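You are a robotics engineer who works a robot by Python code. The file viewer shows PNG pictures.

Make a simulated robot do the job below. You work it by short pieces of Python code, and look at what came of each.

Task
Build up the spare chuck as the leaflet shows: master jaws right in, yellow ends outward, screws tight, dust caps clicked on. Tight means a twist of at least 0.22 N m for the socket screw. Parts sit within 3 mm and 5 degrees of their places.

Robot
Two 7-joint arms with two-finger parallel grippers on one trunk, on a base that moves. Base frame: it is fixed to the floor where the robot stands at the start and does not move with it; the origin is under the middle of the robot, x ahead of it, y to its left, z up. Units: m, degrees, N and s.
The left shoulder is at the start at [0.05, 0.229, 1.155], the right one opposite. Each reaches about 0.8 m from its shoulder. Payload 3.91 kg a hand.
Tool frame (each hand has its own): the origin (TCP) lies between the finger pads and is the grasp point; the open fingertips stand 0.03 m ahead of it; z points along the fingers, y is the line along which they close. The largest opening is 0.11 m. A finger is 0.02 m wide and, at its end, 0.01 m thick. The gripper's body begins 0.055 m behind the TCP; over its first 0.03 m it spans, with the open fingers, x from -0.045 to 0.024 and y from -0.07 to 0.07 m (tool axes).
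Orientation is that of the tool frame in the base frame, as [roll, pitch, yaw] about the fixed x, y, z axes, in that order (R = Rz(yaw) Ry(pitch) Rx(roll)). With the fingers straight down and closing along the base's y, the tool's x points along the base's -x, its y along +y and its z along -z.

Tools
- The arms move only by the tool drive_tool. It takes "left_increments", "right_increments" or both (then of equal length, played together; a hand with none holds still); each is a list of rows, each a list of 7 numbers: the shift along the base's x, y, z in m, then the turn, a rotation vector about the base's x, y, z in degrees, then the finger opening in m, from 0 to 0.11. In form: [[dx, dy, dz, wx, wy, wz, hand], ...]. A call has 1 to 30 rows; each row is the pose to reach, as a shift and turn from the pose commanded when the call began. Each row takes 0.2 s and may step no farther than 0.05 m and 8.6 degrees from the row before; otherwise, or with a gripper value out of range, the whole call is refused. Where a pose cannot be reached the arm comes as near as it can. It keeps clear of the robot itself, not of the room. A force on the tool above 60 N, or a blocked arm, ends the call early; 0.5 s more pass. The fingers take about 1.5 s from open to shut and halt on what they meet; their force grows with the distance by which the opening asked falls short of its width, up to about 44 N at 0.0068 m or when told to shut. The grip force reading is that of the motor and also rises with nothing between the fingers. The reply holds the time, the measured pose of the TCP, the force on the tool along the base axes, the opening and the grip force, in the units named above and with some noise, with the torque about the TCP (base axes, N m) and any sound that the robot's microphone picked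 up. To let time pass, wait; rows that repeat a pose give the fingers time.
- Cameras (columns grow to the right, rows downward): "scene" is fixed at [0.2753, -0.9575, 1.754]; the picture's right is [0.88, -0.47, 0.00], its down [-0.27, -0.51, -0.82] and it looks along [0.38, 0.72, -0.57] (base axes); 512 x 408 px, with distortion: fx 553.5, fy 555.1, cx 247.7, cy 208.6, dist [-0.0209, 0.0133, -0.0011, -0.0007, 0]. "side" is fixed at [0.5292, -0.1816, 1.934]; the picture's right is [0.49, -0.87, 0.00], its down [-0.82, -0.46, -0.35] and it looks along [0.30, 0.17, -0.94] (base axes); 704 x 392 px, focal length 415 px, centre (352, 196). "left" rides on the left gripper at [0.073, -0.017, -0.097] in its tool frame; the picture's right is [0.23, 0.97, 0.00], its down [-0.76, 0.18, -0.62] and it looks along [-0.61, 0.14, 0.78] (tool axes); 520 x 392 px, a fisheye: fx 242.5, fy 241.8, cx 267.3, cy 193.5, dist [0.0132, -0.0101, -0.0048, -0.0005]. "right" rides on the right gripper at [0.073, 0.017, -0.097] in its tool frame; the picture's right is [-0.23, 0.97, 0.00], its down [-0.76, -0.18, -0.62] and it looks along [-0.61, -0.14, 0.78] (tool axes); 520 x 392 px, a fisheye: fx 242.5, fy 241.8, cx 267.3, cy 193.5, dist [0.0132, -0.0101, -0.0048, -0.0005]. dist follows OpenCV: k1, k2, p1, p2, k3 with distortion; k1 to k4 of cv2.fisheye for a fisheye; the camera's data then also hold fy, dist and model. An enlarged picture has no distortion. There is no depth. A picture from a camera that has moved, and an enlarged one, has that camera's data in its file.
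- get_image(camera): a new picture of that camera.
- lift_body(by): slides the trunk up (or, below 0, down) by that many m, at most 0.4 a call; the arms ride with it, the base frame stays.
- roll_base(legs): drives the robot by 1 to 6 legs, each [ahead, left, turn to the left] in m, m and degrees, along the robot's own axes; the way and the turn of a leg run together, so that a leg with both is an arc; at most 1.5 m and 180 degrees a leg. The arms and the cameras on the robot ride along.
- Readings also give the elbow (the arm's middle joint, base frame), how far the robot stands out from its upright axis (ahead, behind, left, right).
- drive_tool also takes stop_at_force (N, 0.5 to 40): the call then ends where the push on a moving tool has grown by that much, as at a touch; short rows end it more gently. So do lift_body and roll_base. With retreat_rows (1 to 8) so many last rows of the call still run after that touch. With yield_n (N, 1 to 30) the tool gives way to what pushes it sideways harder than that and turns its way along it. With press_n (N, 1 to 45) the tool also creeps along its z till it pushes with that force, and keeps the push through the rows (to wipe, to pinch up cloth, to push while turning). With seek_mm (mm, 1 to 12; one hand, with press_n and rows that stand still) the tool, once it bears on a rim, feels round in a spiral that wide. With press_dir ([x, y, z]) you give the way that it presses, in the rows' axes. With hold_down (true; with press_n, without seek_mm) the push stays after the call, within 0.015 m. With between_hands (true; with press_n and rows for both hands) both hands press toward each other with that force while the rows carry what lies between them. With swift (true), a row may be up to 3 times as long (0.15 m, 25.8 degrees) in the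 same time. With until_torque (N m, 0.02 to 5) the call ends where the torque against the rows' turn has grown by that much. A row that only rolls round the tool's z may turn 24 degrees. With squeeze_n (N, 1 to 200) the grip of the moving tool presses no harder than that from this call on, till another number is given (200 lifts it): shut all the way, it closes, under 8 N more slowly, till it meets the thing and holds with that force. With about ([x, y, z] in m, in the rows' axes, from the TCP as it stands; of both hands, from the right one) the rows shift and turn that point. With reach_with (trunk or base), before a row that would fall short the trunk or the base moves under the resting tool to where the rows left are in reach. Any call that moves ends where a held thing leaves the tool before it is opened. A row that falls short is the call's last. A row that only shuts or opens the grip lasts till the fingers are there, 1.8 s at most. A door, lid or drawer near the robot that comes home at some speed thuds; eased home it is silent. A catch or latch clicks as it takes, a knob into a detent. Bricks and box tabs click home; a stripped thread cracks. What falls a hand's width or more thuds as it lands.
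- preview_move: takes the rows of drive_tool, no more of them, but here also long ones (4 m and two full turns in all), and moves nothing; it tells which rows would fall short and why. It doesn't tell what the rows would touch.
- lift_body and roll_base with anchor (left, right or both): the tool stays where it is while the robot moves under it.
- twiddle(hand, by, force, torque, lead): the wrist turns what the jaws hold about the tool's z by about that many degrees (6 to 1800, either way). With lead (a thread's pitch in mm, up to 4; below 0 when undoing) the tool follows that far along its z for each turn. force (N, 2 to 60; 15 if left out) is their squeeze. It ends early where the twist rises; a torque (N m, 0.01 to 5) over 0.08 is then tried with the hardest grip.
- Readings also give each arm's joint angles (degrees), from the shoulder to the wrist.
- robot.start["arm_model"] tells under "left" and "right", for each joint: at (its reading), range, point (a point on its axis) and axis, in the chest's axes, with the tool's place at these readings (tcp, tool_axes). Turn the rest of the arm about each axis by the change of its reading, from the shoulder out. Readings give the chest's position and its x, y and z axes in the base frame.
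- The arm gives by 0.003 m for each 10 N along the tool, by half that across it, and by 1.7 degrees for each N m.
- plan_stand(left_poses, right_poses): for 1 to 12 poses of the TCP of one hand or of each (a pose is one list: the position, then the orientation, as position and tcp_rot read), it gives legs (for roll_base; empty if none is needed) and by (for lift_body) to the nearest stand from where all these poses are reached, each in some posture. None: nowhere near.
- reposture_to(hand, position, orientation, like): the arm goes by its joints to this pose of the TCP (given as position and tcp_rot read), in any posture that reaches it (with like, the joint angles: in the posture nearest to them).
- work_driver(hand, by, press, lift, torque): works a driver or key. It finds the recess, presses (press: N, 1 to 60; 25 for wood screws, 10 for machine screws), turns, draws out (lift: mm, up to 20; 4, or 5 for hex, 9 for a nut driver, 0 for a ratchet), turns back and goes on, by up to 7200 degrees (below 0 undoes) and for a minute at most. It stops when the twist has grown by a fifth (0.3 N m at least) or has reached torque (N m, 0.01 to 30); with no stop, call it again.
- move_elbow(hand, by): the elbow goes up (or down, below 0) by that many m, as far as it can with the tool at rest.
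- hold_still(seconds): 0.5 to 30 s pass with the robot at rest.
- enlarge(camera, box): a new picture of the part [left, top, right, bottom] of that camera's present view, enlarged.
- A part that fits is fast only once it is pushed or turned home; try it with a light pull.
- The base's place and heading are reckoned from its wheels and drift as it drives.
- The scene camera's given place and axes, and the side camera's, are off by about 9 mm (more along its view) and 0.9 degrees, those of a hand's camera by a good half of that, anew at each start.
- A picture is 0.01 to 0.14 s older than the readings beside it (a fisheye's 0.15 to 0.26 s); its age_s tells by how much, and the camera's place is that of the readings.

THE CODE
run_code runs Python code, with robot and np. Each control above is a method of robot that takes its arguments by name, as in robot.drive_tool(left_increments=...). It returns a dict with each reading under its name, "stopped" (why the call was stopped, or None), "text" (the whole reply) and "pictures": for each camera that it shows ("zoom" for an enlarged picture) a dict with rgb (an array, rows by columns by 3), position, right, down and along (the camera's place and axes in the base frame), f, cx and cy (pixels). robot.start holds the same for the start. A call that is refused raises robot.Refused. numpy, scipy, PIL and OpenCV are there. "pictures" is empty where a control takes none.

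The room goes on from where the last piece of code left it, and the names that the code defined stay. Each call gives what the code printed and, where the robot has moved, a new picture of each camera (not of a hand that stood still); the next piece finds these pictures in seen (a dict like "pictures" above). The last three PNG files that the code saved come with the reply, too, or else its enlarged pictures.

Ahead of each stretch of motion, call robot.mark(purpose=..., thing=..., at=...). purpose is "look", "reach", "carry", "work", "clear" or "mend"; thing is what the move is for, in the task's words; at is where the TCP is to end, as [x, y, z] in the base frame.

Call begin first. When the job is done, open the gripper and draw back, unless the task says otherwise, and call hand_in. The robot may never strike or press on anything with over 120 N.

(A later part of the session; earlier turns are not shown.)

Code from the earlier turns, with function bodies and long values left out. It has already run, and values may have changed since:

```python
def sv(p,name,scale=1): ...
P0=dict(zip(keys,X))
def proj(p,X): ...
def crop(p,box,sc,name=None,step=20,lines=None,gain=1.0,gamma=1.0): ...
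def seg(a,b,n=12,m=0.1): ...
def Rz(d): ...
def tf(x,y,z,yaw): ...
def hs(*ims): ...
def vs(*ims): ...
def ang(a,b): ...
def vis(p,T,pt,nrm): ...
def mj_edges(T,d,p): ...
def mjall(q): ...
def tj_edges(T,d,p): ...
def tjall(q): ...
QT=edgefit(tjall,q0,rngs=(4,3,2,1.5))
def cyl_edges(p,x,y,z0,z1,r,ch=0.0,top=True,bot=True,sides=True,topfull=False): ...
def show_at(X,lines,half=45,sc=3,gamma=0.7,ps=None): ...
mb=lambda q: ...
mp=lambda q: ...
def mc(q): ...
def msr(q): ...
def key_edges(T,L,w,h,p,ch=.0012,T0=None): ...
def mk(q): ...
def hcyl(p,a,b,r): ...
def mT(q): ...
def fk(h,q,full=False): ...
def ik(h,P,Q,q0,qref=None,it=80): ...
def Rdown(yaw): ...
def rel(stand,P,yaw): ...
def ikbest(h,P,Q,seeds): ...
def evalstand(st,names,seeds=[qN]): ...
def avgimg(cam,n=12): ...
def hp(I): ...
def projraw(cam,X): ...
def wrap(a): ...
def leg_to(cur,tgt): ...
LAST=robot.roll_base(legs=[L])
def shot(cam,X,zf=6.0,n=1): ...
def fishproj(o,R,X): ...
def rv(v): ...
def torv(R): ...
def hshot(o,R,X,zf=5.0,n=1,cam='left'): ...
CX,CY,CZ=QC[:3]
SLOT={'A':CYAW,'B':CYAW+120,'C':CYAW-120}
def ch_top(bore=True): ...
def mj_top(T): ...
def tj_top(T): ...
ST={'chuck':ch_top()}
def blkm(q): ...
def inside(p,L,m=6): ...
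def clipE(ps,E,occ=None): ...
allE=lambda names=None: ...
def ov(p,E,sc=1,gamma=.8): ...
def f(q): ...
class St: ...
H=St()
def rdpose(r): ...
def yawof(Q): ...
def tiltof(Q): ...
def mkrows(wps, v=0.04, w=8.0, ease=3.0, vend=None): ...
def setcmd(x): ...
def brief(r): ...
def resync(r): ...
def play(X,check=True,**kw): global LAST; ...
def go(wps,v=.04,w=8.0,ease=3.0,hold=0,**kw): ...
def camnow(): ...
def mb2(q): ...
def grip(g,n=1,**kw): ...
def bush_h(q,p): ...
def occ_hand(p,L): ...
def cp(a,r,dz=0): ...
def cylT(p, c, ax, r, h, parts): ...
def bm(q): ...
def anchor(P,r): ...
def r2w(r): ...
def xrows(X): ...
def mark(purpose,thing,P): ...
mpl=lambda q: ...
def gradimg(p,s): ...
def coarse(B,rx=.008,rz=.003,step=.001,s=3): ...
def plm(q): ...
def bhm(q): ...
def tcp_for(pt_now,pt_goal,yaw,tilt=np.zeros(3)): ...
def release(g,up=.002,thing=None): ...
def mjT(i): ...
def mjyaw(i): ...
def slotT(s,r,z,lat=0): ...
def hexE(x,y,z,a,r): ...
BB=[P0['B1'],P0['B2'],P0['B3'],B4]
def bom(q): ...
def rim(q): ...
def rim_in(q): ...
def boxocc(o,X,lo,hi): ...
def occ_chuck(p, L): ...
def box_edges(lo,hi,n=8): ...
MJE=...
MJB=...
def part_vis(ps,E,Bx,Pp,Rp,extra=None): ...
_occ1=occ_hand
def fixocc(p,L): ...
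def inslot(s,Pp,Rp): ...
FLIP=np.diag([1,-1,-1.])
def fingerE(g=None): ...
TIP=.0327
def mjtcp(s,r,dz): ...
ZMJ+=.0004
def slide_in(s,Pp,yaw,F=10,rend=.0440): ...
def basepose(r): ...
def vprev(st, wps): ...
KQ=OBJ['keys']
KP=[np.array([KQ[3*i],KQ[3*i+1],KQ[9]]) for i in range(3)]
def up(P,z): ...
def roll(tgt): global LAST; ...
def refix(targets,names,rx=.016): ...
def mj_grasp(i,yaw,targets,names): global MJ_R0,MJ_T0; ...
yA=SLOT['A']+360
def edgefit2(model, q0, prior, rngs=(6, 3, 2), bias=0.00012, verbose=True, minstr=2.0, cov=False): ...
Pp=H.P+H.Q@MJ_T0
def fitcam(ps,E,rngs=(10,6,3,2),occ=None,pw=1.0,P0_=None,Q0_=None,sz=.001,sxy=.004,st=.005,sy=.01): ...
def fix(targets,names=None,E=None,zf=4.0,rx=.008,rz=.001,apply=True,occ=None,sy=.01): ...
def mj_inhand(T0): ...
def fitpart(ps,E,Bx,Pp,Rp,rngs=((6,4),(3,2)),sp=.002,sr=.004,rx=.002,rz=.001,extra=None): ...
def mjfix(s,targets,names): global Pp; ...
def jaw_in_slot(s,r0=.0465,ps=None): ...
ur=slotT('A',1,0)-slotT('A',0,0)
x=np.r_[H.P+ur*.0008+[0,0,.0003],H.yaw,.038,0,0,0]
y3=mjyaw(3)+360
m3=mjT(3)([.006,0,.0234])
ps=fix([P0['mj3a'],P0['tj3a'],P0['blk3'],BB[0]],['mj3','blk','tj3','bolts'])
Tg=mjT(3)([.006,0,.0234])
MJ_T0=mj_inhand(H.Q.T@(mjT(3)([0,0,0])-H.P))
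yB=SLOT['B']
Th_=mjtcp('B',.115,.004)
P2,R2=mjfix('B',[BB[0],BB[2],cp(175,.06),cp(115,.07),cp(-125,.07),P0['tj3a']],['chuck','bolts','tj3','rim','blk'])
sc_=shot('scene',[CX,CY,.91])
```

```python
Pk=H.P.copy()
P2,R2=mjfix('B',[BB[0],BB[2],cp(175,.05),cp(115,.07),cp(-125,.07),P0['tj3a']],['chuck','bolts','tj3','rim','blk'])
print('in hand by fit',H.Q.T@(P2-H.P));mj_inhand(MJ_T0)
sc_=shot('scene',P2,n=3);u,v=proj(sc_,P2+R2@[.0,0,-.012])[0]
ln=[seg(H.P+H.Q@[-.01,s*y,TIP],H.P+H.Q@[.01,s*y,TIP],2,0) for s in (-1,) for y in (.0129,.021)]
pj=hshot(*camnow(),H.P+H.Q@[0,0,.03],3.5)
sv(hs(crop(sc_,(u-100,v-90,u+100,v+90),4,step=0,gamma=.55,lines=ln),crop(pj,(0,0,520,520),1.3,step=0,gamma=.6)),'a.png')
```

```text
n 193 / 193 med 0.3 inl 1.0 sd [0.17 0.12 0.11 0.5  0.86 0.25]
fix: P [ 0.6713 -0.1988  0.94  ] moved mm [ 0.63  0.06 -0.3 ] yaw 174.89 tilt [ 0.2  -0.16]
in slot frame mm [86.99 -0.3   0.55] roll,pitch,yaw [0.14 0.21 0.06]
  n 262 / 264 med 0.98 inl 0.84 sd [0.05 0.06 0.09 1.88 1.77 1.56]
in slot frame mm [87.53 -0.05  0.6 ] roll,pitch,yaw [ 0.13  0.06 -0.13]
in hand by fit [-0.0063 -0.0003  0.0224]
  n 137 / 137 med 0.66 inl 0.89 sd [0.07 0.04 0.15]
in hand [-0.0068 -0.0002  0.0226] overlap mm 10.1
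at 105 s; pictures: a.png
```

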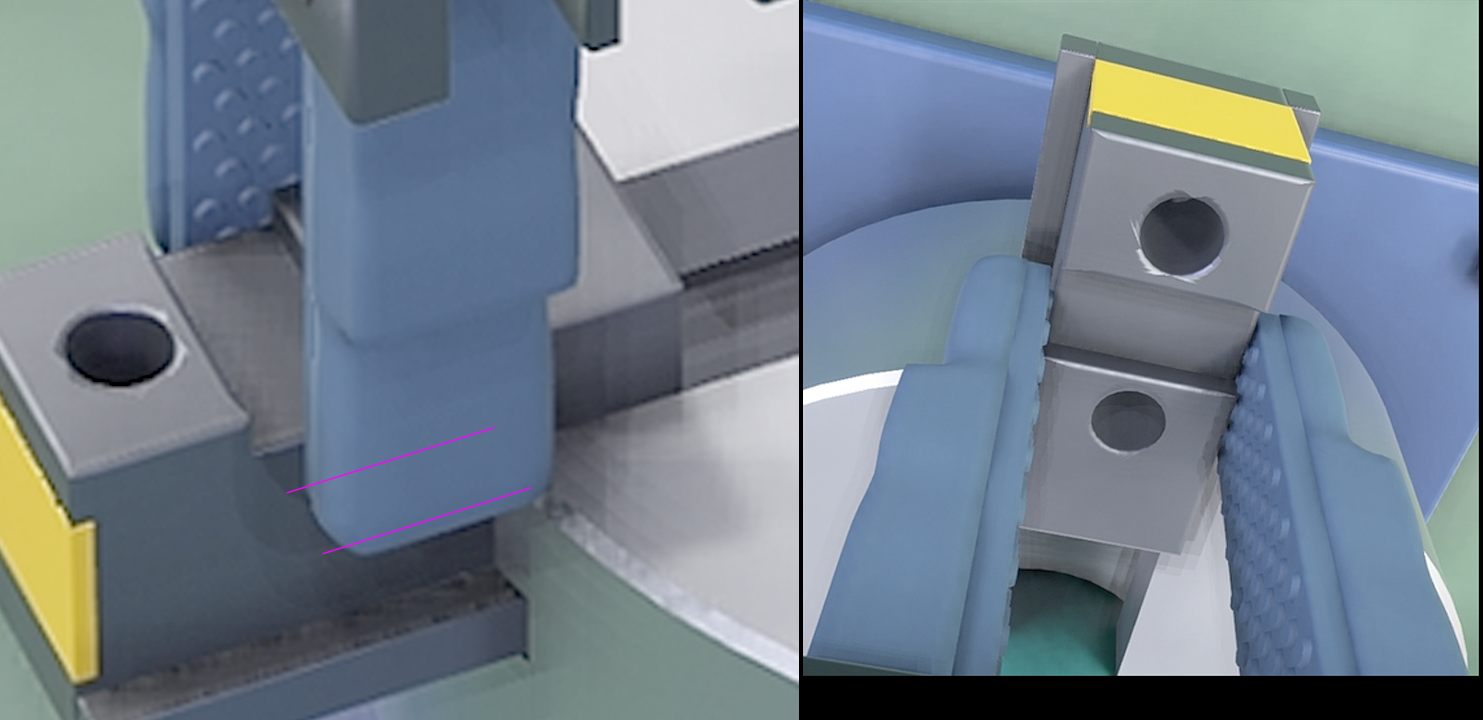

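```python
ur=slotT('B',1,0)-slotT('B',0,0);H.Q=Rdown(yB);H.yaw=yB
T0=H.P+ur*.001+[0,0,.0012];T2=H.P-ur*(.0873-.0450)+[0,0,.0012]
mark('work','master jaw',T2)
r=go([(T0,yB,None,0),(T2,yB,None,0)],v=.005,ease=1.5,stop_at_force=10)
sc_=shot('scene',[CX,CY,.91]);sv(crop(sc_,(0,0,512,408),1.2,step=0),'a.png')
```

```text
t 107.6 W [ 0.7138 -0.2029  0.9399] yaw 174.8 tilt [-0.4  0.4] F [-1.7, -0.2, -2.9] T [-0.03, 0.03, 0.0] grip 0.0258 43.8 
  q [93.1, 34.9, -96.9, 91.9, -87.2, 85.3, -97.4] elbow [0.6901, 0.0794, 1.1602] stopped: None
  >> ["left joints allow a turn about the tool's z of: [70.0, -270.0]"]
at 108 s; pictures: scene, left, side, a.png
```

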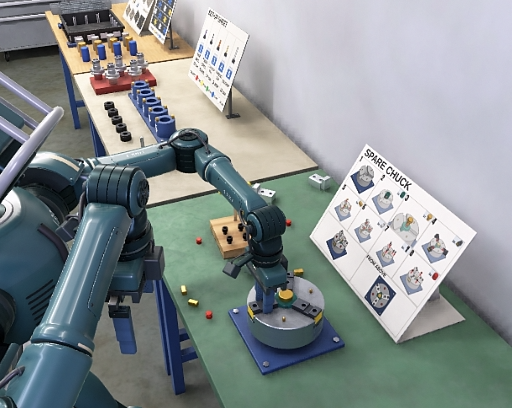

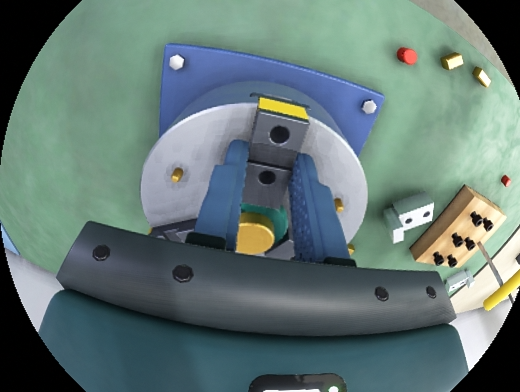

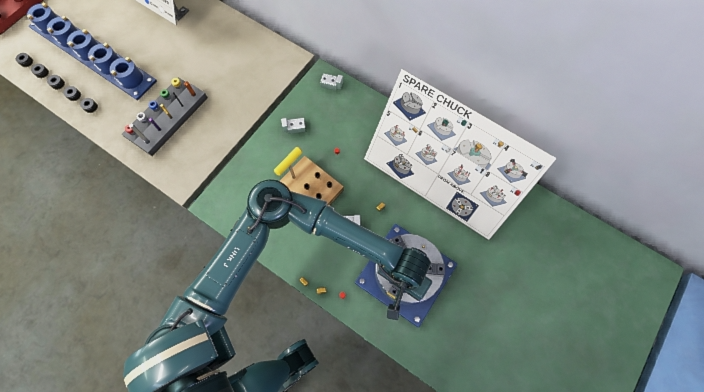

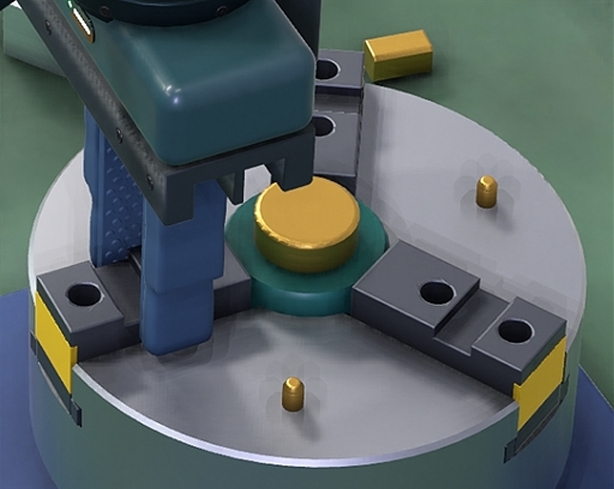

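```python
ps=fix([BB[0],BB[2],cp(175,.06),cp(115,.07),cp(-125,.07),P0['tj3a']],['chuck','bolts','tj3','rim','blk'],rx=.003,apply=False)
Pk,Qk=H.P,H.Q;H.P,H.Q=H.Pm,H.Qm
inslot('B',H.P+H.Q@MJ_T0,H.Q@FLIP)
for s in 'ABC': jaw_in_slot(s,ps=[shot('scene',slotT(s,.05,ZMJ),n=2)])
H.P,H.Q=Pk,Qk
sv(np.zeros((8,8,3),np.uint8),'a.png')
```

```text
n 335 / 340 med 0.37 inl 0.97 sd [0.09 0.07 0.07 0.3  0.49 0.19]
fix: P [ 0.7113 -0.2026  0.9401] moved mm [-2.1   0.05 -1.05] yaw 174.85 tilt [-0.15  0.03]
in slot frame mm [46.93 -0.22  0.66] roll,pitch,yaw [-0.01 -0.15  0.02]
  n 53 / 53 med 1.9 inl 0.58 sd [0.15 0.21 0.2  2.62 2.85 2.31]
in slot frame mm [46.53  0.36  0.  ] roll,pitch,yaw [ 0.02 -0.12  0.13]
  n 93 / 94 med 0.67 inl 0.91 sd [0.11 0.2  0.2  2.67 2.04 2.11]
in slot frame mm [47.21 -0.46  0.02] roll,pitch,yaw [-0.06 -0.16 -0.14]
  n 147 / 147 med 0.89 inl 0.92 sd [0.13 0.17 0.2  2.25 2.5  2.27]
in slot frame mm [46.17 -0.11  0.06] roll,pitch,yaw [0.12 0.02 0.06]
at 108 s; pictures: a.png
```

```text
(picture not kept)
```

```python
mark('clear','master jaw',H.P+[0,0,.06])
x=np.r_[H.P+ur*.0008,H.yaw,.038,0,0,0];play(np.array([x]),check=False);H.held=[];H.gm=None
H.P=H.P+np.array([-.0013,0,-.0005])
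KY=[np.degrees(KQ[3*i+2]) for i in range(3)]
yk=KY[2]+180;Tk=up(KP[2],.8521)
mark('reach','key',Tk)
go([(up(H.P,.99),None,.034,.03),(up(Tk,.97),yk,.030,.04),(Tk+[0,0,.05],yk,.030,.01),(Tk+[0,0,.02],yk,.030,0)],hold=1)
ps=fix([BB[3],P0['tj3a'],P0['blk4'],cp(20,.08)],['bolts','tj3','blk','rim'])
pk=hshot(*camnow(),KP[2]+[0,0,-.004],6,n=2)
sv(hs(*[ov(z,allE(),.5) for z in ps[:3]],ov(pk,[L for _,L in key_edges(tf(*KP[2],KY[2]),.022,.012,.012,pk)],1.3)),'a.png')
```

```text
t 108.1 W [ 0.7132 -0.2024  0.9403] yaw 174.8 tilt [0.  0.2] F [0.8, -0.2, 1.1] T [0.01, 0.02, -0.01] grip 0.0378 0.1 
  q [93.1, 35.1, -96.9, 92.2, -87.6, 85.0, -97.2] elbow [0.6907, 0.0843, 1.1603] stopped: None
  >> ["left joints allow a turn about the tool's z of: [70.0, -270.0]"]
t 110.9 W [ 0.8986 -0.0578  0.8718] yaw 166.2 tilt [-0.   0.4] F [0.3, -0.1, 0.2] T [0.02, -0.03, -0.01] grip 0.0306 0.0 
  q [84.9, 43.1, -97.6, 57.9, -87.5, 79.0, -147.8] elbow [0.6872, 0.1243, 1.1237] stopped: None
  >> ["left joints allow a turn about the tool's z of: [20.0, -320.0]"]
  n 166 / 166 med 0.56 inl 0.8 sd [0.12 0.09 0.04 0.49 0.91 0.26]
fix: P [ 0.8972 -0.0575  0.872 ] moved mm [ 0.61  1.69 -0.08] yaw 166.20 tilt [ 0.1  -0.03]
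at 111 s; pictures: scene, left, side, a.png
```

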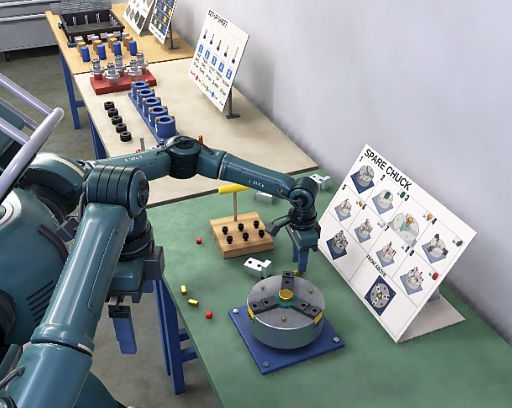

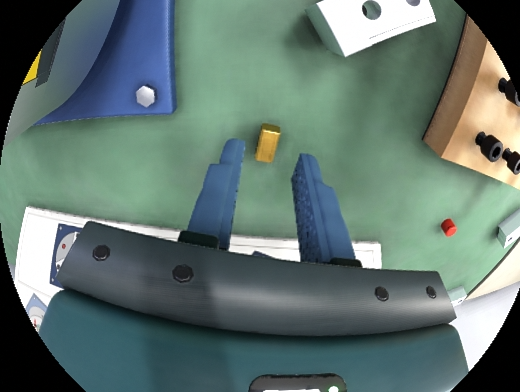

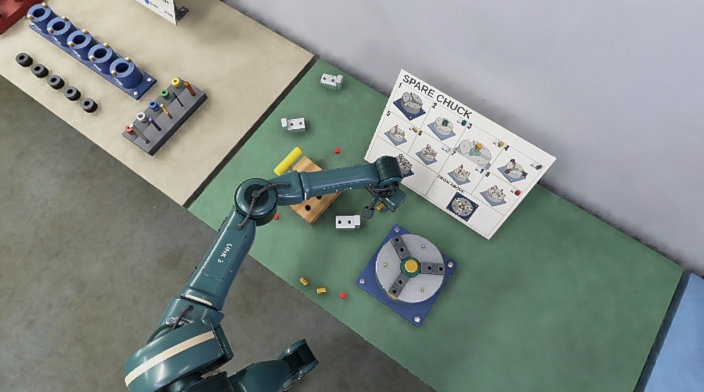

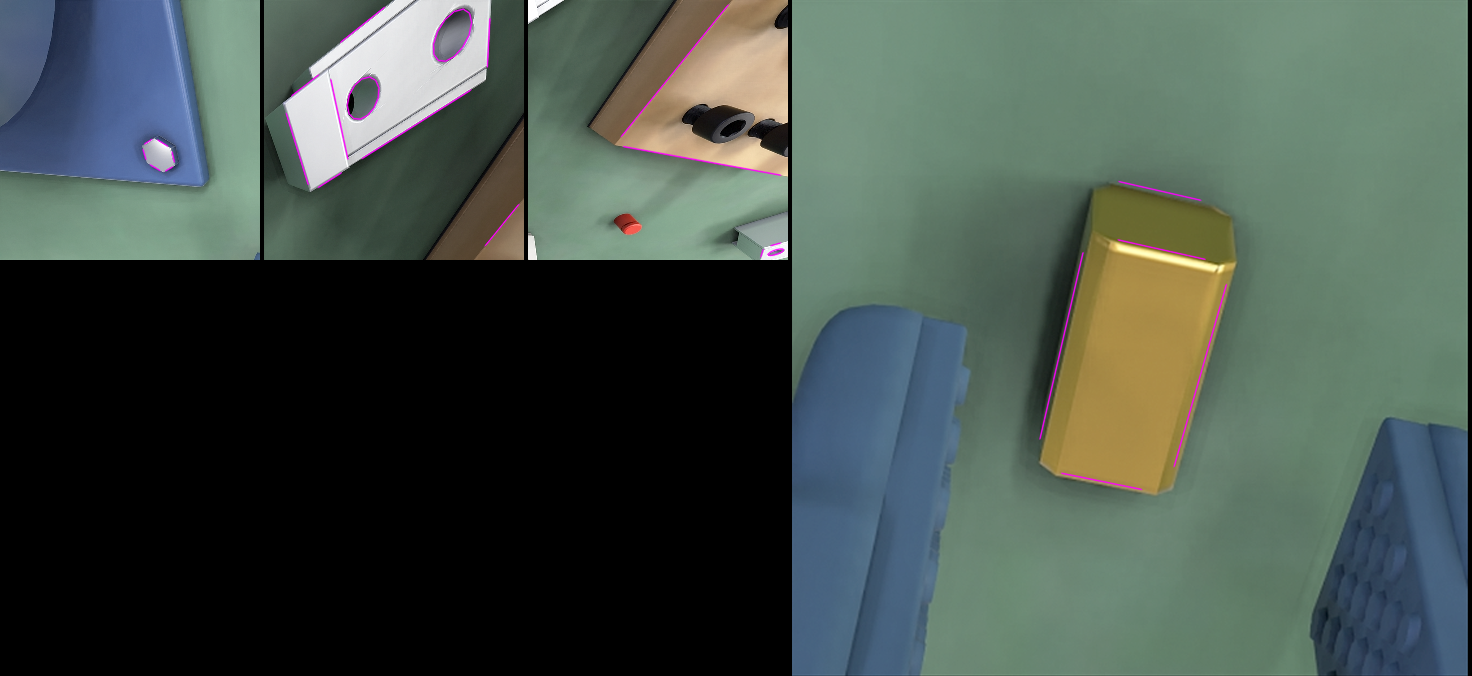

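```python
JAW={}
def measure_jaws(ss='ABC'):
    for s in ss:
        P2,R2,V,ps=jaw_in_slot(s);JAW[s]=(np.r_[P2[:2],ZMJ],yawof(R2));ST['mj'+s]=mj_top(tf(*P2[:2],ZMJ-.0001,yawof(R2)))
measure_jaws()
def keyfit(ps,Pp,yaw,sz=.0003,Rp=None):
    T0=tf(*Pp,yaw)
    def m(q):
        T=tf(*(Pp+q[:3]),yaw+np.degrees(q[3]));return [e for p in ps for e in key_edges(T,.022,.012,.012,p,.0015,T0)]
    keep=[not occ_hand(p,L).any() for p,L in m(np.zeros(4))];mm=lambda q:[e for e,k in zip(m(q),keep) if k]
    d=coarse(mm(np.zeros(4)),.0015,0,.0005,2)
    q=edgefit2(mm,np.r_[d,0],lambda q:q/[.002,.002,sz,.02],rngs=(6,4,3));return Pp+q[:3],yaw+np.degrees(q[3]),mm(q)
def key_pick(i,yk):
    global KEY_T
    pk=hshot(*camnow(),KP[i]+[0,0,-.004],6);Pk,yy,_=keyfit([pk],KP[i],KY[i]);print('key',Pk,yy,(Pk-KP[i])*1000)
    yk=yk+wrap(yy-KY[i])*.7;Tk=up(Pk,.8521)
    go([(Tk+[0,0,.012],yk,.028,.004),(Tk,yk,.022,0)],v=.015);grip(0.0);H.gm=LAST['left_grip_width']
    KEY_T=H.Q.T@(Pk-H.P);KEY_T[1]=0;print('KEY_T',KEY_T);return Tk
def key_goal(s): return tf(*JAW[s][0],JAW[s][1])([.01345,0,.0079])
def key_hover(s,Tk,y):
    Th=key_goal(s)-Rdown(y)@KEY_T+[0,0,.010];mark('carry','key',Th-[0,0,.010])
    go([(up(Tk,.975),None,None,.04),(up(Th,.99),y,None,.02),(Th,y,None,0)],hold=1)
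    H.held=[([-.012,-.007,.026],[.012,.007,.040])]
    ps=fix([JAW[k][0]+Rz(SLOT[k])@[.012,0,0] for k in 'ABC']+[cp(SLOT[s]+60,.07),cp(SLOT[s]-60,.07)],['mjA','mjB','mjC','rim','bolts'],rx=.005,zf=3.5)
    Pk=H.P+H.Q@KEY_T;hd=H.held;H.held=[];gm=H.gm;H.gm=gm+.0045
    pk=hshot(*camnow(),Pk+[0,0,-.008],4.5);sc_=shot('scene',Pk)
    P2,yy,V=keyfit([pk],Pk,yawof(H.Q),sz=.0003);H.held=hd;H.gm=gm
    Rs=Rz(JAW[s][1]);print('key vs goal (radial, across, up) mm: hand',(Rs.T@(Pk-key_goal(s))*1000).round(2),'fit',(Rs.T@(P2-key_goal(s))*1000).round(2),'yaw',wrap(yy-y).round(2))
    E=[L for _,L in key_edges(tf(*P2,yy),.022,.012,.012,sc_,.0015)]
    sv(hs(ov(pk,[L for p,L in V]+ST['mj'+s],1),ov(sc_,E+ST['mj'+s],1.3)),'a.png');return Pk,P2
Tk=key_pick(2,yk);yy=JAW['C'][1]+270
Pk,P2=key_hover('C',Tk,yy)
```

```text
n 266 / 266 med 1.28 inl 0.69 sd [0.05 0.04 0.09 2.46 2.71 1.68]
in slot frame mm [46.44 -0.1   0.02] roll,pitch,yaw [-0.08 -0.09  0.02]
  n 310 / 314 med 1.05 inl 0.75 sd [0.04 0.05 0.07 2.04 1.79 1.52]
in slot frame mm [47.01 -0.17  0.16] roll,pitch,yaw [-0.09 -0.06 -0.08]
  n 281 / 284 med 0.63 inl 0.87 sd [0.04 0.04 0.07 2.17 2.47 1.74]
in slot frame mm [46.27 -0.15  0.12] roll,pitch,yaw [0.14 0.05 0.19]
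  n 38 / 38 med 0.12 inl 1.0 sd [0.14 0.06 0.27 8.73]
key [ 0.897  -0.0588  0.8253] -13.358054439018185 [0.3765 0.3181 0.0214]
t 112.6 W [ 0.8963 -0.06    0.8518] yaw 166.8 tilt [-0.1  0.3] F [-0.8, -0.2, -0.1] T [0.0, 0.0, 0.02] grip 0.0224 0.1 
  q [82.8, 41.8, -97.7, 55.9, -87.7, 77.1, -147.9] elbow [0.688, 0.12, 1.1138] stopped: None
  >> ["left joints allow a turn about the tool's z of: [20.0, -320.0]"]
t 113.2 W [ 0.8965 -0.06    0.8521] yaw 166.8 tilt [-0.1  0.3] F [-0.4, -0.5, 0.2] T [0.02, 0.01, 0.0] grip 0.0106 44.2 
  q [82.8, 41.8, -97.6, 55.9, -87.7, 77.1, -147.9] elbow [0.6848, 0.117, 1.1152] stopped: None
  >> ["left joints allow a turn about the tool's z of: [20.0, -320.0]"]
KEY_T [0.     0.     0.0268]
t 116.1 W [ 0.7901 -0.2641  0.9608] yaw -154.8 tilt [-0.7  0.2] F [0.1, -0.5, 0.7] T [-0.03, 0.01, 0.02] grip 0.0106 43.7 
  q [92.6, 19.4, -94.3, 58.5, -85.6, 88.8, -84.8] elbow [0.679, -0.0045, 1.1627] stopped: None
  >> ["left joints allow a turn about the tool's z of: [80.0, -260.0]"]
  n 512 / 517 med 0.85 inl 0.8 sd [0.1  0.09 0.05 0.44 0.45 0.34]
fix: P [ 0.791  -0.2639  0.9613] moved mm [ 1.25 -2.01 -0.3 ] yaw -154.90 tilt [-0.31 -0.06]
  n 12 / 12 med 0.26 inl 1.0 sd [ 0.86  1.81  0.3  16.1 ]
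key vs goal (radial, across, up) mm: hand [2.31 0.13 9.7 ] fit [ 2.31 -0.2   9.72] yaw 0.04
at 116 s; pictures: scene, left, side, a.png
```

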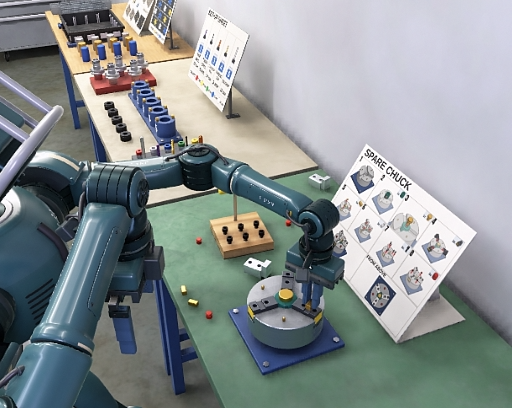

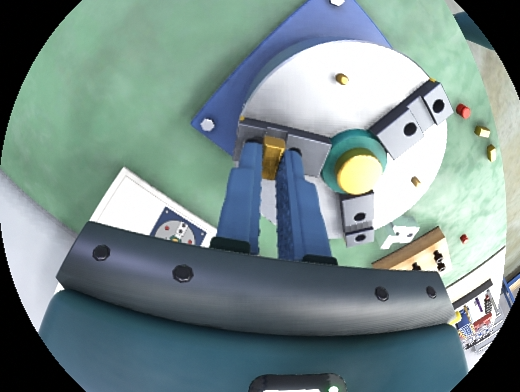

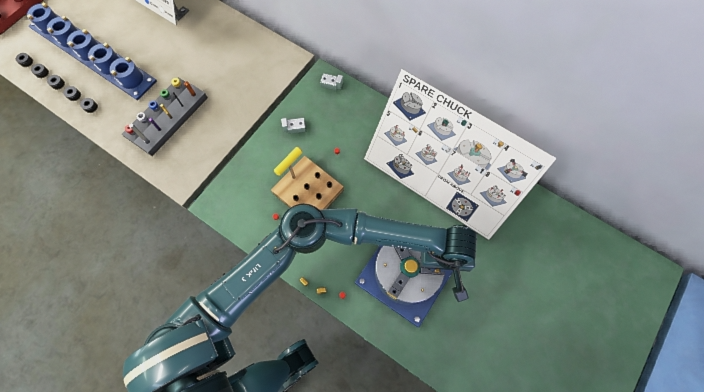

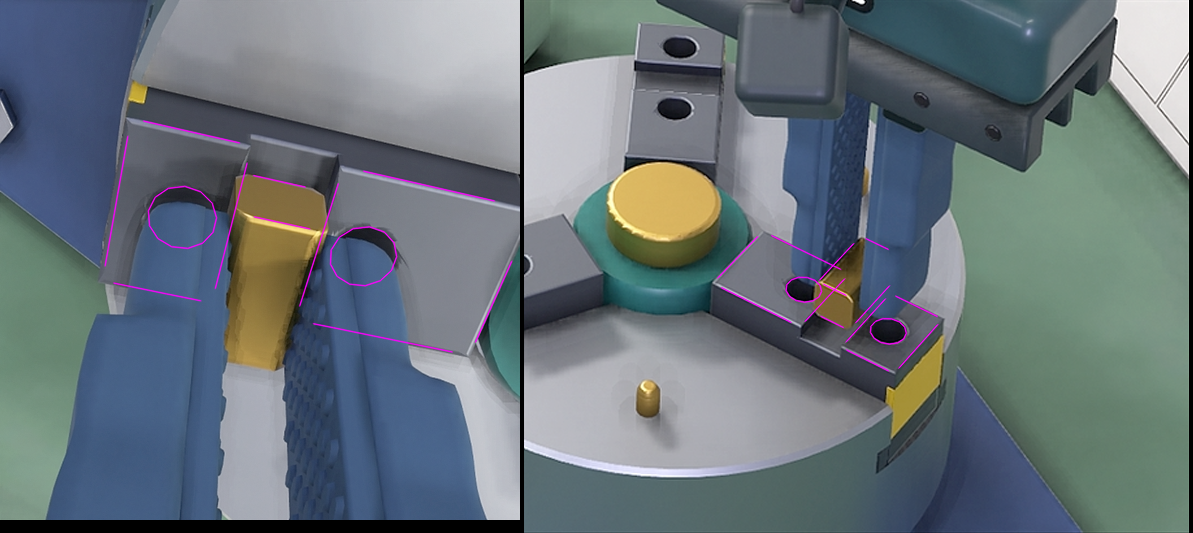

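```python
def key_place(s,Pk,y):
    T=tcp_for(Pk,key_goal(s),y);mark('carry','key',T)
    go([(T+[0,0,.0062],y,None,.001),(T+[0,0,-.0008],y,None,0)],v=.004,ease=1.5,stop_at_force=6)
    fix([JAW[k][0]+Rz(SLOT[k])@[.012,0,0] for k in 'ABC']+[cp(SLOT[s]+60,.07),cp(SLOT[s]-60,.07)],['mjA','mjB','mjC','rim','bolts'],rx=.002,zf=3.5,apply=False)
    d=Rz(JAW[s][1]).T@(H.Pm+H.Qm@KEY_T-key_goal(s))*1000;print('seated off mm',d.round(2));return d
d=key_place('C',(Pk+P2)/2,yy);assert abs(d[2])<1.2
def key_next(i,yk):
    mark('clear','key',H.P+[0,0,.05]);release(.021,.0012)
    Tk=up(KP[i],.8521);mark('reach','key',Tk)
    go([(up(H.P,.995),None,.026,.025),(up(Tk,.98),yk,.030,.04),(Tk+[0,0,.05],yk,.030,.01),(Tk+[0,0,.02],yk,.030,0)],hold=1)
yk=KY[0]+360;key_next(0,yk)
ps=fix([BB[0],P0['tj3a'],P0['blk3'],cp(140,.08),P0['blk2']],['bolts','tj3','blk','rim'])
sc_=shot('scene',[CX,CY,.91]);sv(hs(*[ov(z,allE(),.45) for z in ps[:3]],crop(sc_,(0,0,512,408),1.1,step=0)),'a.png')
```

```text
t 117.5 W [ 0.7891 -0.2608  0.9529] yaw -154.8 tilt [-0.5  0.2] F [-0.2, -1.0, 2.4] T [0.02, 0.0, 0.01] grip 0.0106 44.2 
  q [91.7, 20.0, -94.6, 59.4, -86.1, 87.8, -84.4] elbow [0.6807, 0.0001, 1.1547] stopped: None
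  >> ["left joints allow a turn about the tool's z of: [80.0, -260.0]"]
  n 480 / 484 med 1.12 inl 0.79 sd [0.12 0.09 0.06 0.52 0.53 0.43]
fix: P [ 0.79   -0.2625  0.9515] moved mm [ 0.05 -0.65  0.66] yaw -154.92 tilt [-0.3 -0. ]
seated off mm [ 0.55 -0.18 -0.15]
t 118.3 W [ 0.7886 -0.2611  0.9516] yaw -155.0 tilt [-0.1  0. ] F [0.3, -0.2, 0.1] T [0.0, -0.01, -0.01] grip 0.0206 0.0 
  q [91.9, 20.4, -94.7, 60.3, -86.4, 87.5, -84.1] elbow [0.6823, 0.003, 1.1581] stopped: None
  >> ["left joints allow a turn about the tool's z of: [80.0, -260.0]"]
t 121.7 W [0.6106 0.0192 0.873 ] yaw -103.1 tilt [-0.3 -0.1] F [0.6, 0.6, 0.9] T [-0.01, 0.0, -0.01] grip 0.0297 0.0 
  q [86.0, 79.2, -105.7, 136.4, -104.7, 76.9, -13.0] elbow [0.6019, 0.3018, 1.1406] stopped: None
  >> ["left joints allow a turn about the tool's z of: [160.0, -180.0]"]
  n 189 / 189 med 0.72 inl 0.85 sd [0.14 0.27 0.3  1.12 1.48 0.88]
fix: P [0.6104 0.018  0.8723] moved mm [-1.05 -0.2   0.22] yaw -103.39 tilt [-0.11 -0.3 ]
at 122 s; pictures: scene, left, side, a.png
```

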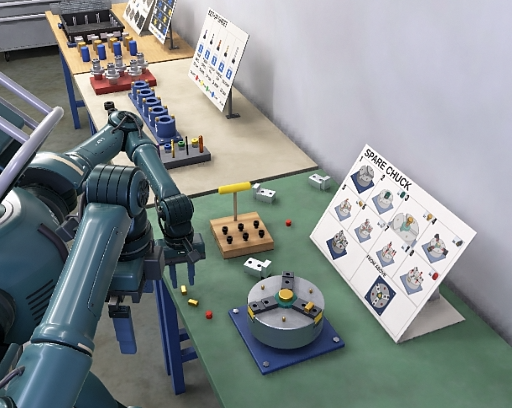

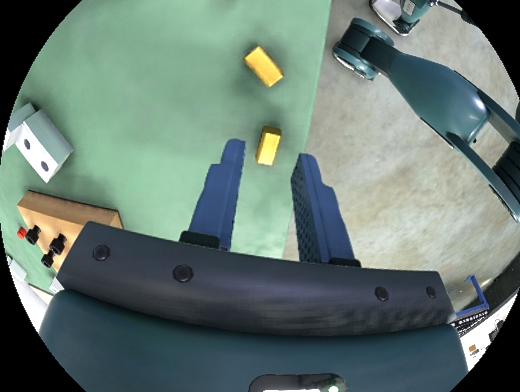

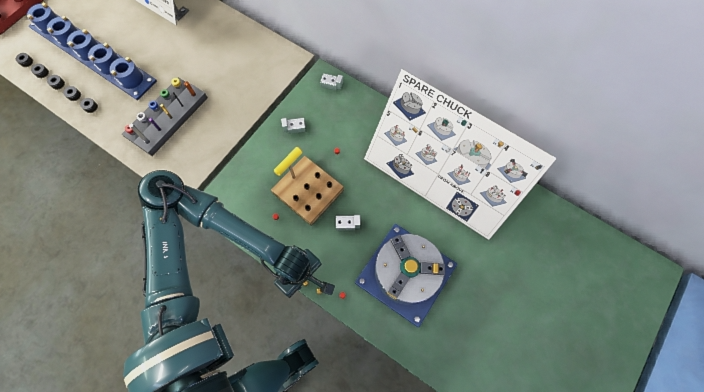

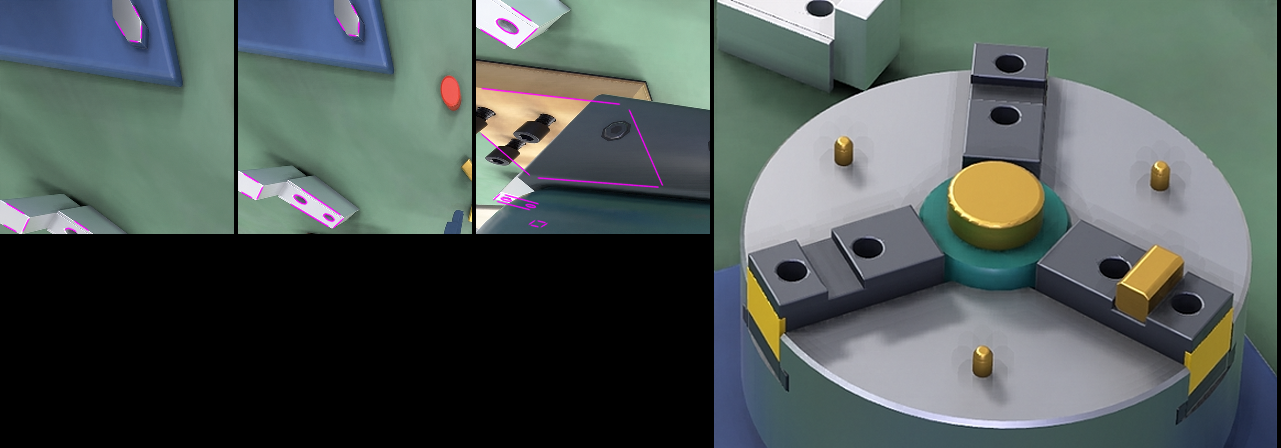

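```python
OCC={}
def occ_static(p,L):
    m=np.zeros(len(L),bool)
    for P,R,bx_ in OCC.values():
        for lo,hi in bx_: m|=boxocc((p['o']-P)@R,(L-P)@R,lo,hi)
    return m
def fixocc(p,L): return _occ1(p,L)|occ_chuck(p,L)|occ_static(p,L)
def keyocc(s): OCC['key'+s]=(key_goal(s),Rz(JAW[s][1]),[([-.0072,-.012,-.0078],[.0072,.012,.001])])
keyocc('C')
Tk=key_pick(0,yk);yy=JAW['B'][1]%360+90
Pk,P2=key_hover('B',Tk,yy)
```

```text
n 38 / 38 med 0.24 inl 0.89 sd [0.06 0.14 0.28 8.97]
key [0.611  0.0194 0.8252] -103.84172304630607 [-0.4374  1.211  -0.1465]
t 123.0 W [0.6102 0.0189 0.8523] yaw -103.4 tilt [-0.2  0.3] F [0.6, 0.4, 0.3] T [-0.01, -0.05, -0.03] grip 0.0225 0.0 
  q [86.8, 77.9, -111.3, 134.8, -108.0, 73.6, -12.5] elbow [0.6026, 0.2945, 1.1381] stopped: None
  >> ["left joints allow a turn about the tool's z of: [160.0, -180.0]"]
t 123.8 W [0.6102 0.0189 0.8523] yaw -103.4 tilt [-0.2  0.3] F [-0.1, -0.6, 0.8] T [-0.05, 0.02, -0.04] grip 0.0109 44.2 
  q [86.7, 77.9, -111.3, 134.8, -108.0, 73.6, -12.6] elbow [0.6026, 0.2945, 1.1381] stopped: None
  >> ["left joints allow a turn about the tool's z of: [160.0, -180.0]"]
KEY_T [0.     0.     0.0269]
t 126.8 W [ 0.7057 -0.2028  0.9617] yaw -95.1 tilt [-0.2  0.3] F [-0.1, 0.1, -0.6] T [-0.03, 0.02, 0.02] grip 0.0109 44.2 
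  q [96.7, 35.1, -98.1, 93.7, -84.6, 85.8, -6.1] elbow [0.6904, 0.0799, 1.1783] stopped: None
  >> ["left joints allow a turn about the tool's z of: [160.0, -180.0]"]
  n 421 / 427 med 1.15 inl 0.78 sd [0.1  0.08 0.06 0.42 0.49 0.32]
fix: P [ 0.7065 -0.2042  0.9628] moved mm [ 1.95 -2.16  0.99] yaw -95.27 tilt [0.14 0.63]
  n 12 / 12 med 0.98 inl 1.0 sd [ 1.99  0.25  0.3  17.02]
key vs goal (radial, across, up) mm: hand [-2.17  1.67 10.99] fit [-2.17  1.76 10.94] yaw -0.16
at 127 s; pictures: scene, left, side, a.png
```

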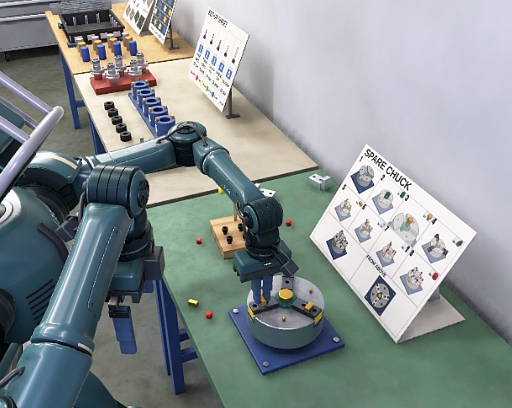

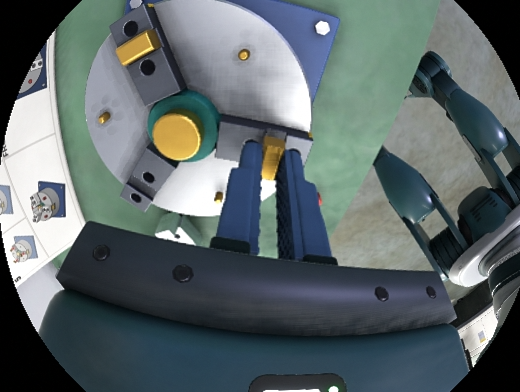

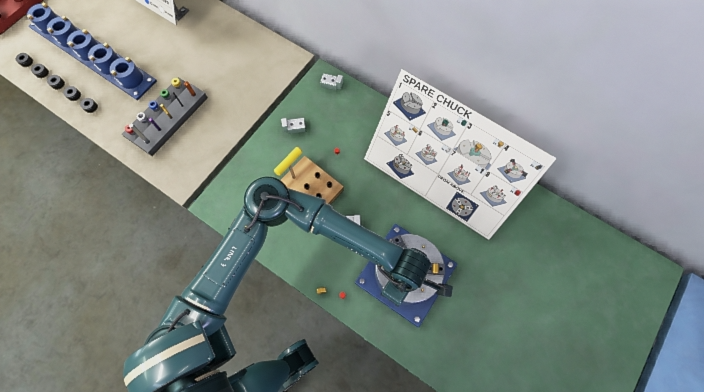

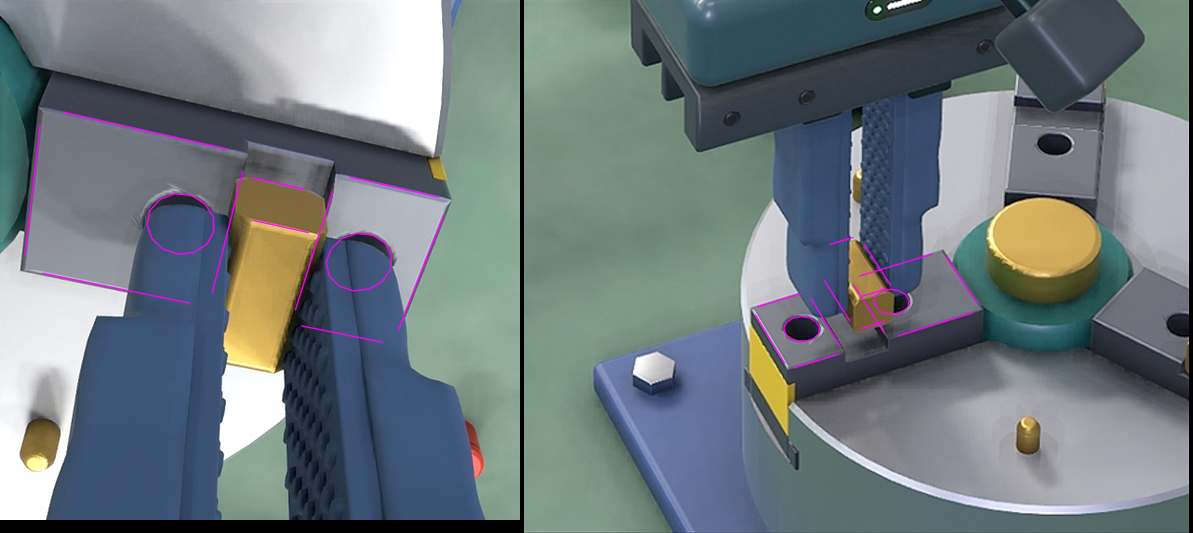

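```python
d=key_place('B',(Pk+P2)/2,yy);assert abs(d[2])<1.2
keyocc('B')
yk=KY[1]+360;key_next(1,yk)
ps=fix([BB[0],P0['tj3a'],P0['blk3'],P0['blk4']],['bolts','tj3','blk','rim'])
Tk=key_pick(1,yk);yy=JAW['A'][1]%360+270
Pk,P2=key_hover('A',Tk,yy)
```

```text
t 128.0 W [ 0.7044 -0.2014  0.9522] yaw -95.2 tilt [-0.2 -0.2] F [0.1, -0.1, 4.2] T [0.04, -0.01, -0.02] grip 0.0109 44.5 
  q [95.7, 35.9, -98.4, 94.7, -85.5, 84.4, -5.8] elbow [0.6911, 0.0888, 1.175] stopped: None
  >> ["left joints allow a turn about the tool's z of: [160.0, -180.0]"]
  n 364 / 375 med 0.99 inl 0.77 sd [0.09 0.08 0.06 0.43 0.49 0.35]
fix: P [ 0.7043 -0.2013  0.9512] moved mm [-0.34  0.67  0.22] yaw -95.27 tilt [0.13 0.13]
seated off mm [ 0.34 -0.75 -0.56]
t 128.7 W [ 0.7036 -0.2023  0.9518] yaw -95.2 tilt [-0.2 -0.1] F [-0.2, 0.3, -0.3] T [-0.01, -0.01, -0.02] grip 0.0205 0.1 
  q [95.6, 35.9, -98.5, 94.8, -85.6, 84.3, -5.8] elbow [0.6911, 0.0888, 1.175] stopped: None
  >> ["left joints allow a turn about the tool's z of: [160.0, -180.0]"]
t 131.5 W [ 0.6118 -0.0332  0.8725] yaw -49.8 tilt [ 0.  -0.6] F [0.3, 0.8, 0.1] T [0.05, 0.0, -0.03] grip 0.0296 0.1 
  q [89.2, 67.4, -108.7, 132.5, -103.6, 75.4, 48.1] elbow [0.6431, 0.2454, 1.1412] stopped: None
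  >> ["left joints allow a turn about the tool's z of: [220.0, -120.0]"]
  n 92 / 92 med 0.46 inl 0.87 sd [0.62 0.35 0.59 2.53 2.68 2.1 ]
fix: P [ 0.6139 -0.0323  0.8724] moved mm [0.42 1.61 0.3 ] yaw -49.75 tilt [-0.19 -0.06]
  n 38 / 38 med 0.23 inl 0.68 sd [0.12 0.09 0.28 9.16]
key [ 0.6146 -0.0337  0.8252] -49.7272541416279 [ 1.118   0.2308 -0.1473]
t 133.1 W [ 0.6145 -0.0342  0.8507] yaw -49.8 tilt [ 0.  -0.6] F [0.0, 0.5, 0.7] T [0.01, 0.0, -0.02] grip 0.0223 0.1 
  q [86.3, 66.0, -109.8, 130.7, -106.8, 73.2, 48.8] elbow [0.6442, 0.2453, 1.1313] stopped: None
  >> ["left joints allow a turn about the tool's z of: [220.0, -120.0]"]
t 133.7 W [ 0.6145 -0.0342  0.8507] yaw -50.3 tilt [-0.1 -0.6] F [-0.1, -1.1, -1.2] T [-0.02, 0.04, 0.05] grip 0.0104 43.9 
  q [86.3, 66.0, -109.8, 130.7, -106.8, 73.1, 48.3] elbow [0.6442, 0.2453, 1.1313] stopped: None
  >> ["left joints allow a turn about the tool's z of: [220.0, -120.0]"]
KEY_T [0.     0.     0.0269]
t 136.5 W [ 0.8005 -0.1603  0.9616] yaw -35.6 tilt [ 0.3 -0.6] F [0.3, -1.1, -0.1] T [0.0, -0.02, -0.05] grip 0.0104 44.2 
  q [96.1, 39.8, -98.7, 80.2, -84.7, 85.4, 35.3] elbow [0.6897, 0.1094, 1.1698] stopped: None
  >> ["left joints allow a turn about the tool's z of: [200.0, -140.0]"]
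  n 417 / 419 med 1.03 inl 0.9 sd [0.09 0.14 0.09 0.64 0.54 0.5 ]
fix: P [ 0.8007 -0.1591  0.962 ] moved mm [ 1.32 -0.3   0.18] yaw -35.62 tilt [ 0.01 -0.36]
  n 7 / 12 med 0.24 inl 0.86 sd [ 1.19  1.62  0.3  17.5 ]
key vs goal (radial, across, up) mm: hand [ 0.38 -1.35 10.18] fit [ 0.41  0.33 10.21] yaw -0.68
at 136 s; pictures: scene, left, side, a.png
```

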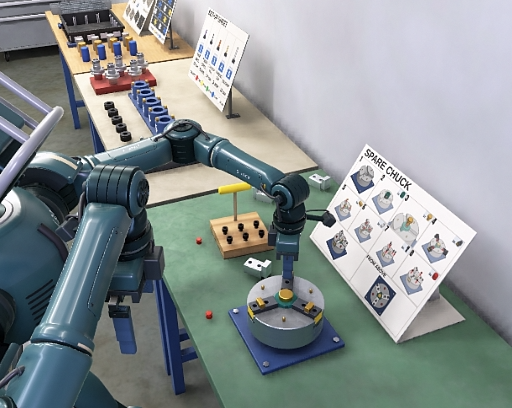

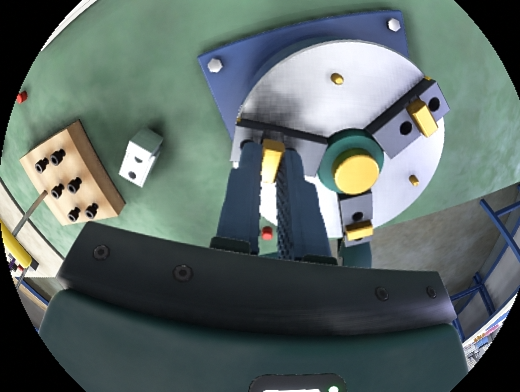

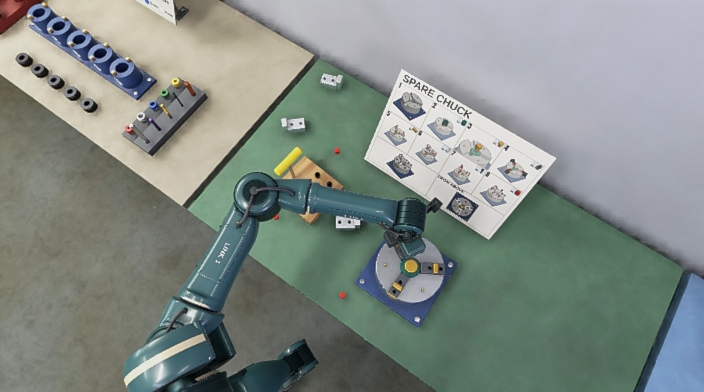

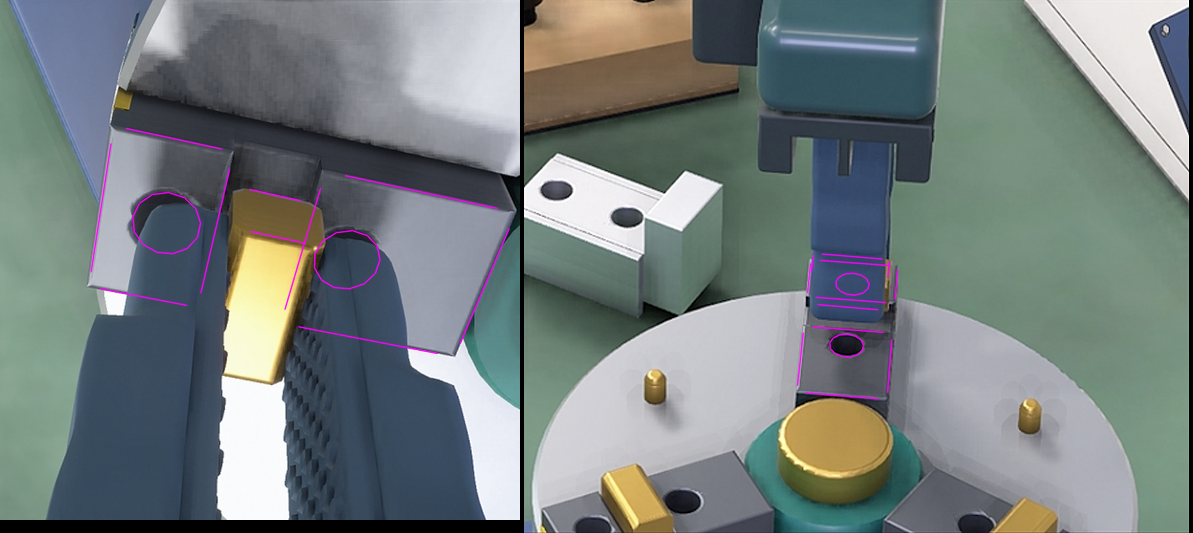

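```python
Pq=(Pk+P2)/2+[0,0,.0007];KEY_T=H.Q.T@(Pq-H.P)
d=key_place('A',Pq,yy);assert abs(d[2])<1.3
keyocc('A')
def tjT(i): return tf(QT[3*i-3],QT[3*i-2],QT[9],np.degrees(QT[3*i-1]))
def tjyaw(i): return np.degrees(QT[3*i-1])
mark('clear','key',H.P+[0,0,.05]);release(.021,.0012)
yt=tjyaw(3)+180;Tt=tjT(3)([.004,0,TIP-.016]);mark('reach','top jaw',Tt)
go([(up(H.P,.985),None,.034,.025),(up(Tt,.96),yt,.054,.03),(Tt+[0,0,.034],yt,.054,0)],hold=1)
ps=fix([BB[3],P0['tj3a'],P0['blk3'],P0['blk4'],BB[0]],['bolts','tj3','blk','rim'])
sc_=shot('scene',[CX,CY,.91],n=2);sd_=shot('side',[CX,CY,.91],n=2)
for s in 'ABC':
    P2,yy,V=keyfit([sc_,sd_],key_goal(s),JAW[s][1]+90,sz=.001);print(s,'key off mm',(Rz(JAW[s][1]).T@(P2-key_goal(s))*1000).round(2),'yaw',wrap(yy-JAW[s][1]-90).round(1))
sv(hs(ov(ps[1],allE(),.8),crop(sc_,(0,0,512,408),1.1,step=0),crop(sd_,(140,0,560,392),1.1,step=0)),'a.png')
```

```text
t 137.6 W [ 0.7993 -0.1593  0.9519] yaw -35.2 tilt [0.1 0. ] F [-0.2, 0.2, 1.7] T [-0.04, 0.01, 0.0] grip 0.0104 44.1 
  q [96.5, 39.2, -101.0, 79.9, -83.9, 84.2, 35.9] elbow [0.6917, 0.1047, 1.1695] stopped: None
  >> ["left joints allow a turn about the tool's z of: [200.0, -130.0]"]
  n 392 / 394 med 1.04 inl 0.89 sd [0.08 0.14 0.09 0.63 0.55 0.5 ]
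fix: P [ 0.7996 -0.159   0.95  ] moved mm [-0.5   0.28 -0.3 ] yaw -35.21 tilt [-0.18  0.29]
seated off mm [ 0.01  0.71 -1.09]
t 138.3 W [ 0.7994 -0.1591  0.9517] yaw -35.0 tilt [ 0.2 -0.1] F [0.2, 0.7, -0.5] T [-0.02, -0.02, 0.0] grip 0.0206 0.0 
  q [96.5, 39.4, -100.9, 80.1, -84.0, 84.1, 36.2] elbow [0.6917, 0.1047, 1.1695] stopped: None
  >> ["left joints allow a turn about the tool's z of: [200.0, -130.0]"]
t 140.7 W [ 0.8073 -0.0021  0.8885] yaw -59.2 tilt [ 0.1 -0.3] F [0.1, -0.4, -0.5] T [0.01, 0.04, 0.01] grip 0.0536 0.1 
  q [92.7, 63.8, -105.6, 93.5, -89.6, 76.5, 1.4] elbow [0.6536, 0.2281, 1.1502] stopped: None
  >> ["left joints allow a turn about the tool's z of: [170.0, -170.0]"]
  n 154 / 163 med 1.16 inl 0.71 sd [0.15 0.14 0.14 0.89 1.09 0.38]
fix: P [ 0.807  -0.0034  0.8879] moved mm [-0.9   0.53 -0.36] yaw -59.11 tilt [ 0.09 -0.29]
  n 67 / 70 med 0.87 inl 0.67 sd [ 0.1   0.12  0.19 11.7 ]
A key off mm [0.15 0.71 0.25] yaw 0.1
  n 70 / 70 med 0.47 inl 0.8 sd [ 0.09  0.07  0.12 10.47]
B key off mm [ 0.3  -0.33  0.35] yaw 0.1
  n 64 / 76 med 1.41 inl 0.58 sd [ 0.09  0.15  0.18 11.79]
C key off mm [ 0.85 -1.02  0.26] yaw 0.5
at 141 s; pictures: scene, left, side, a.png
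```

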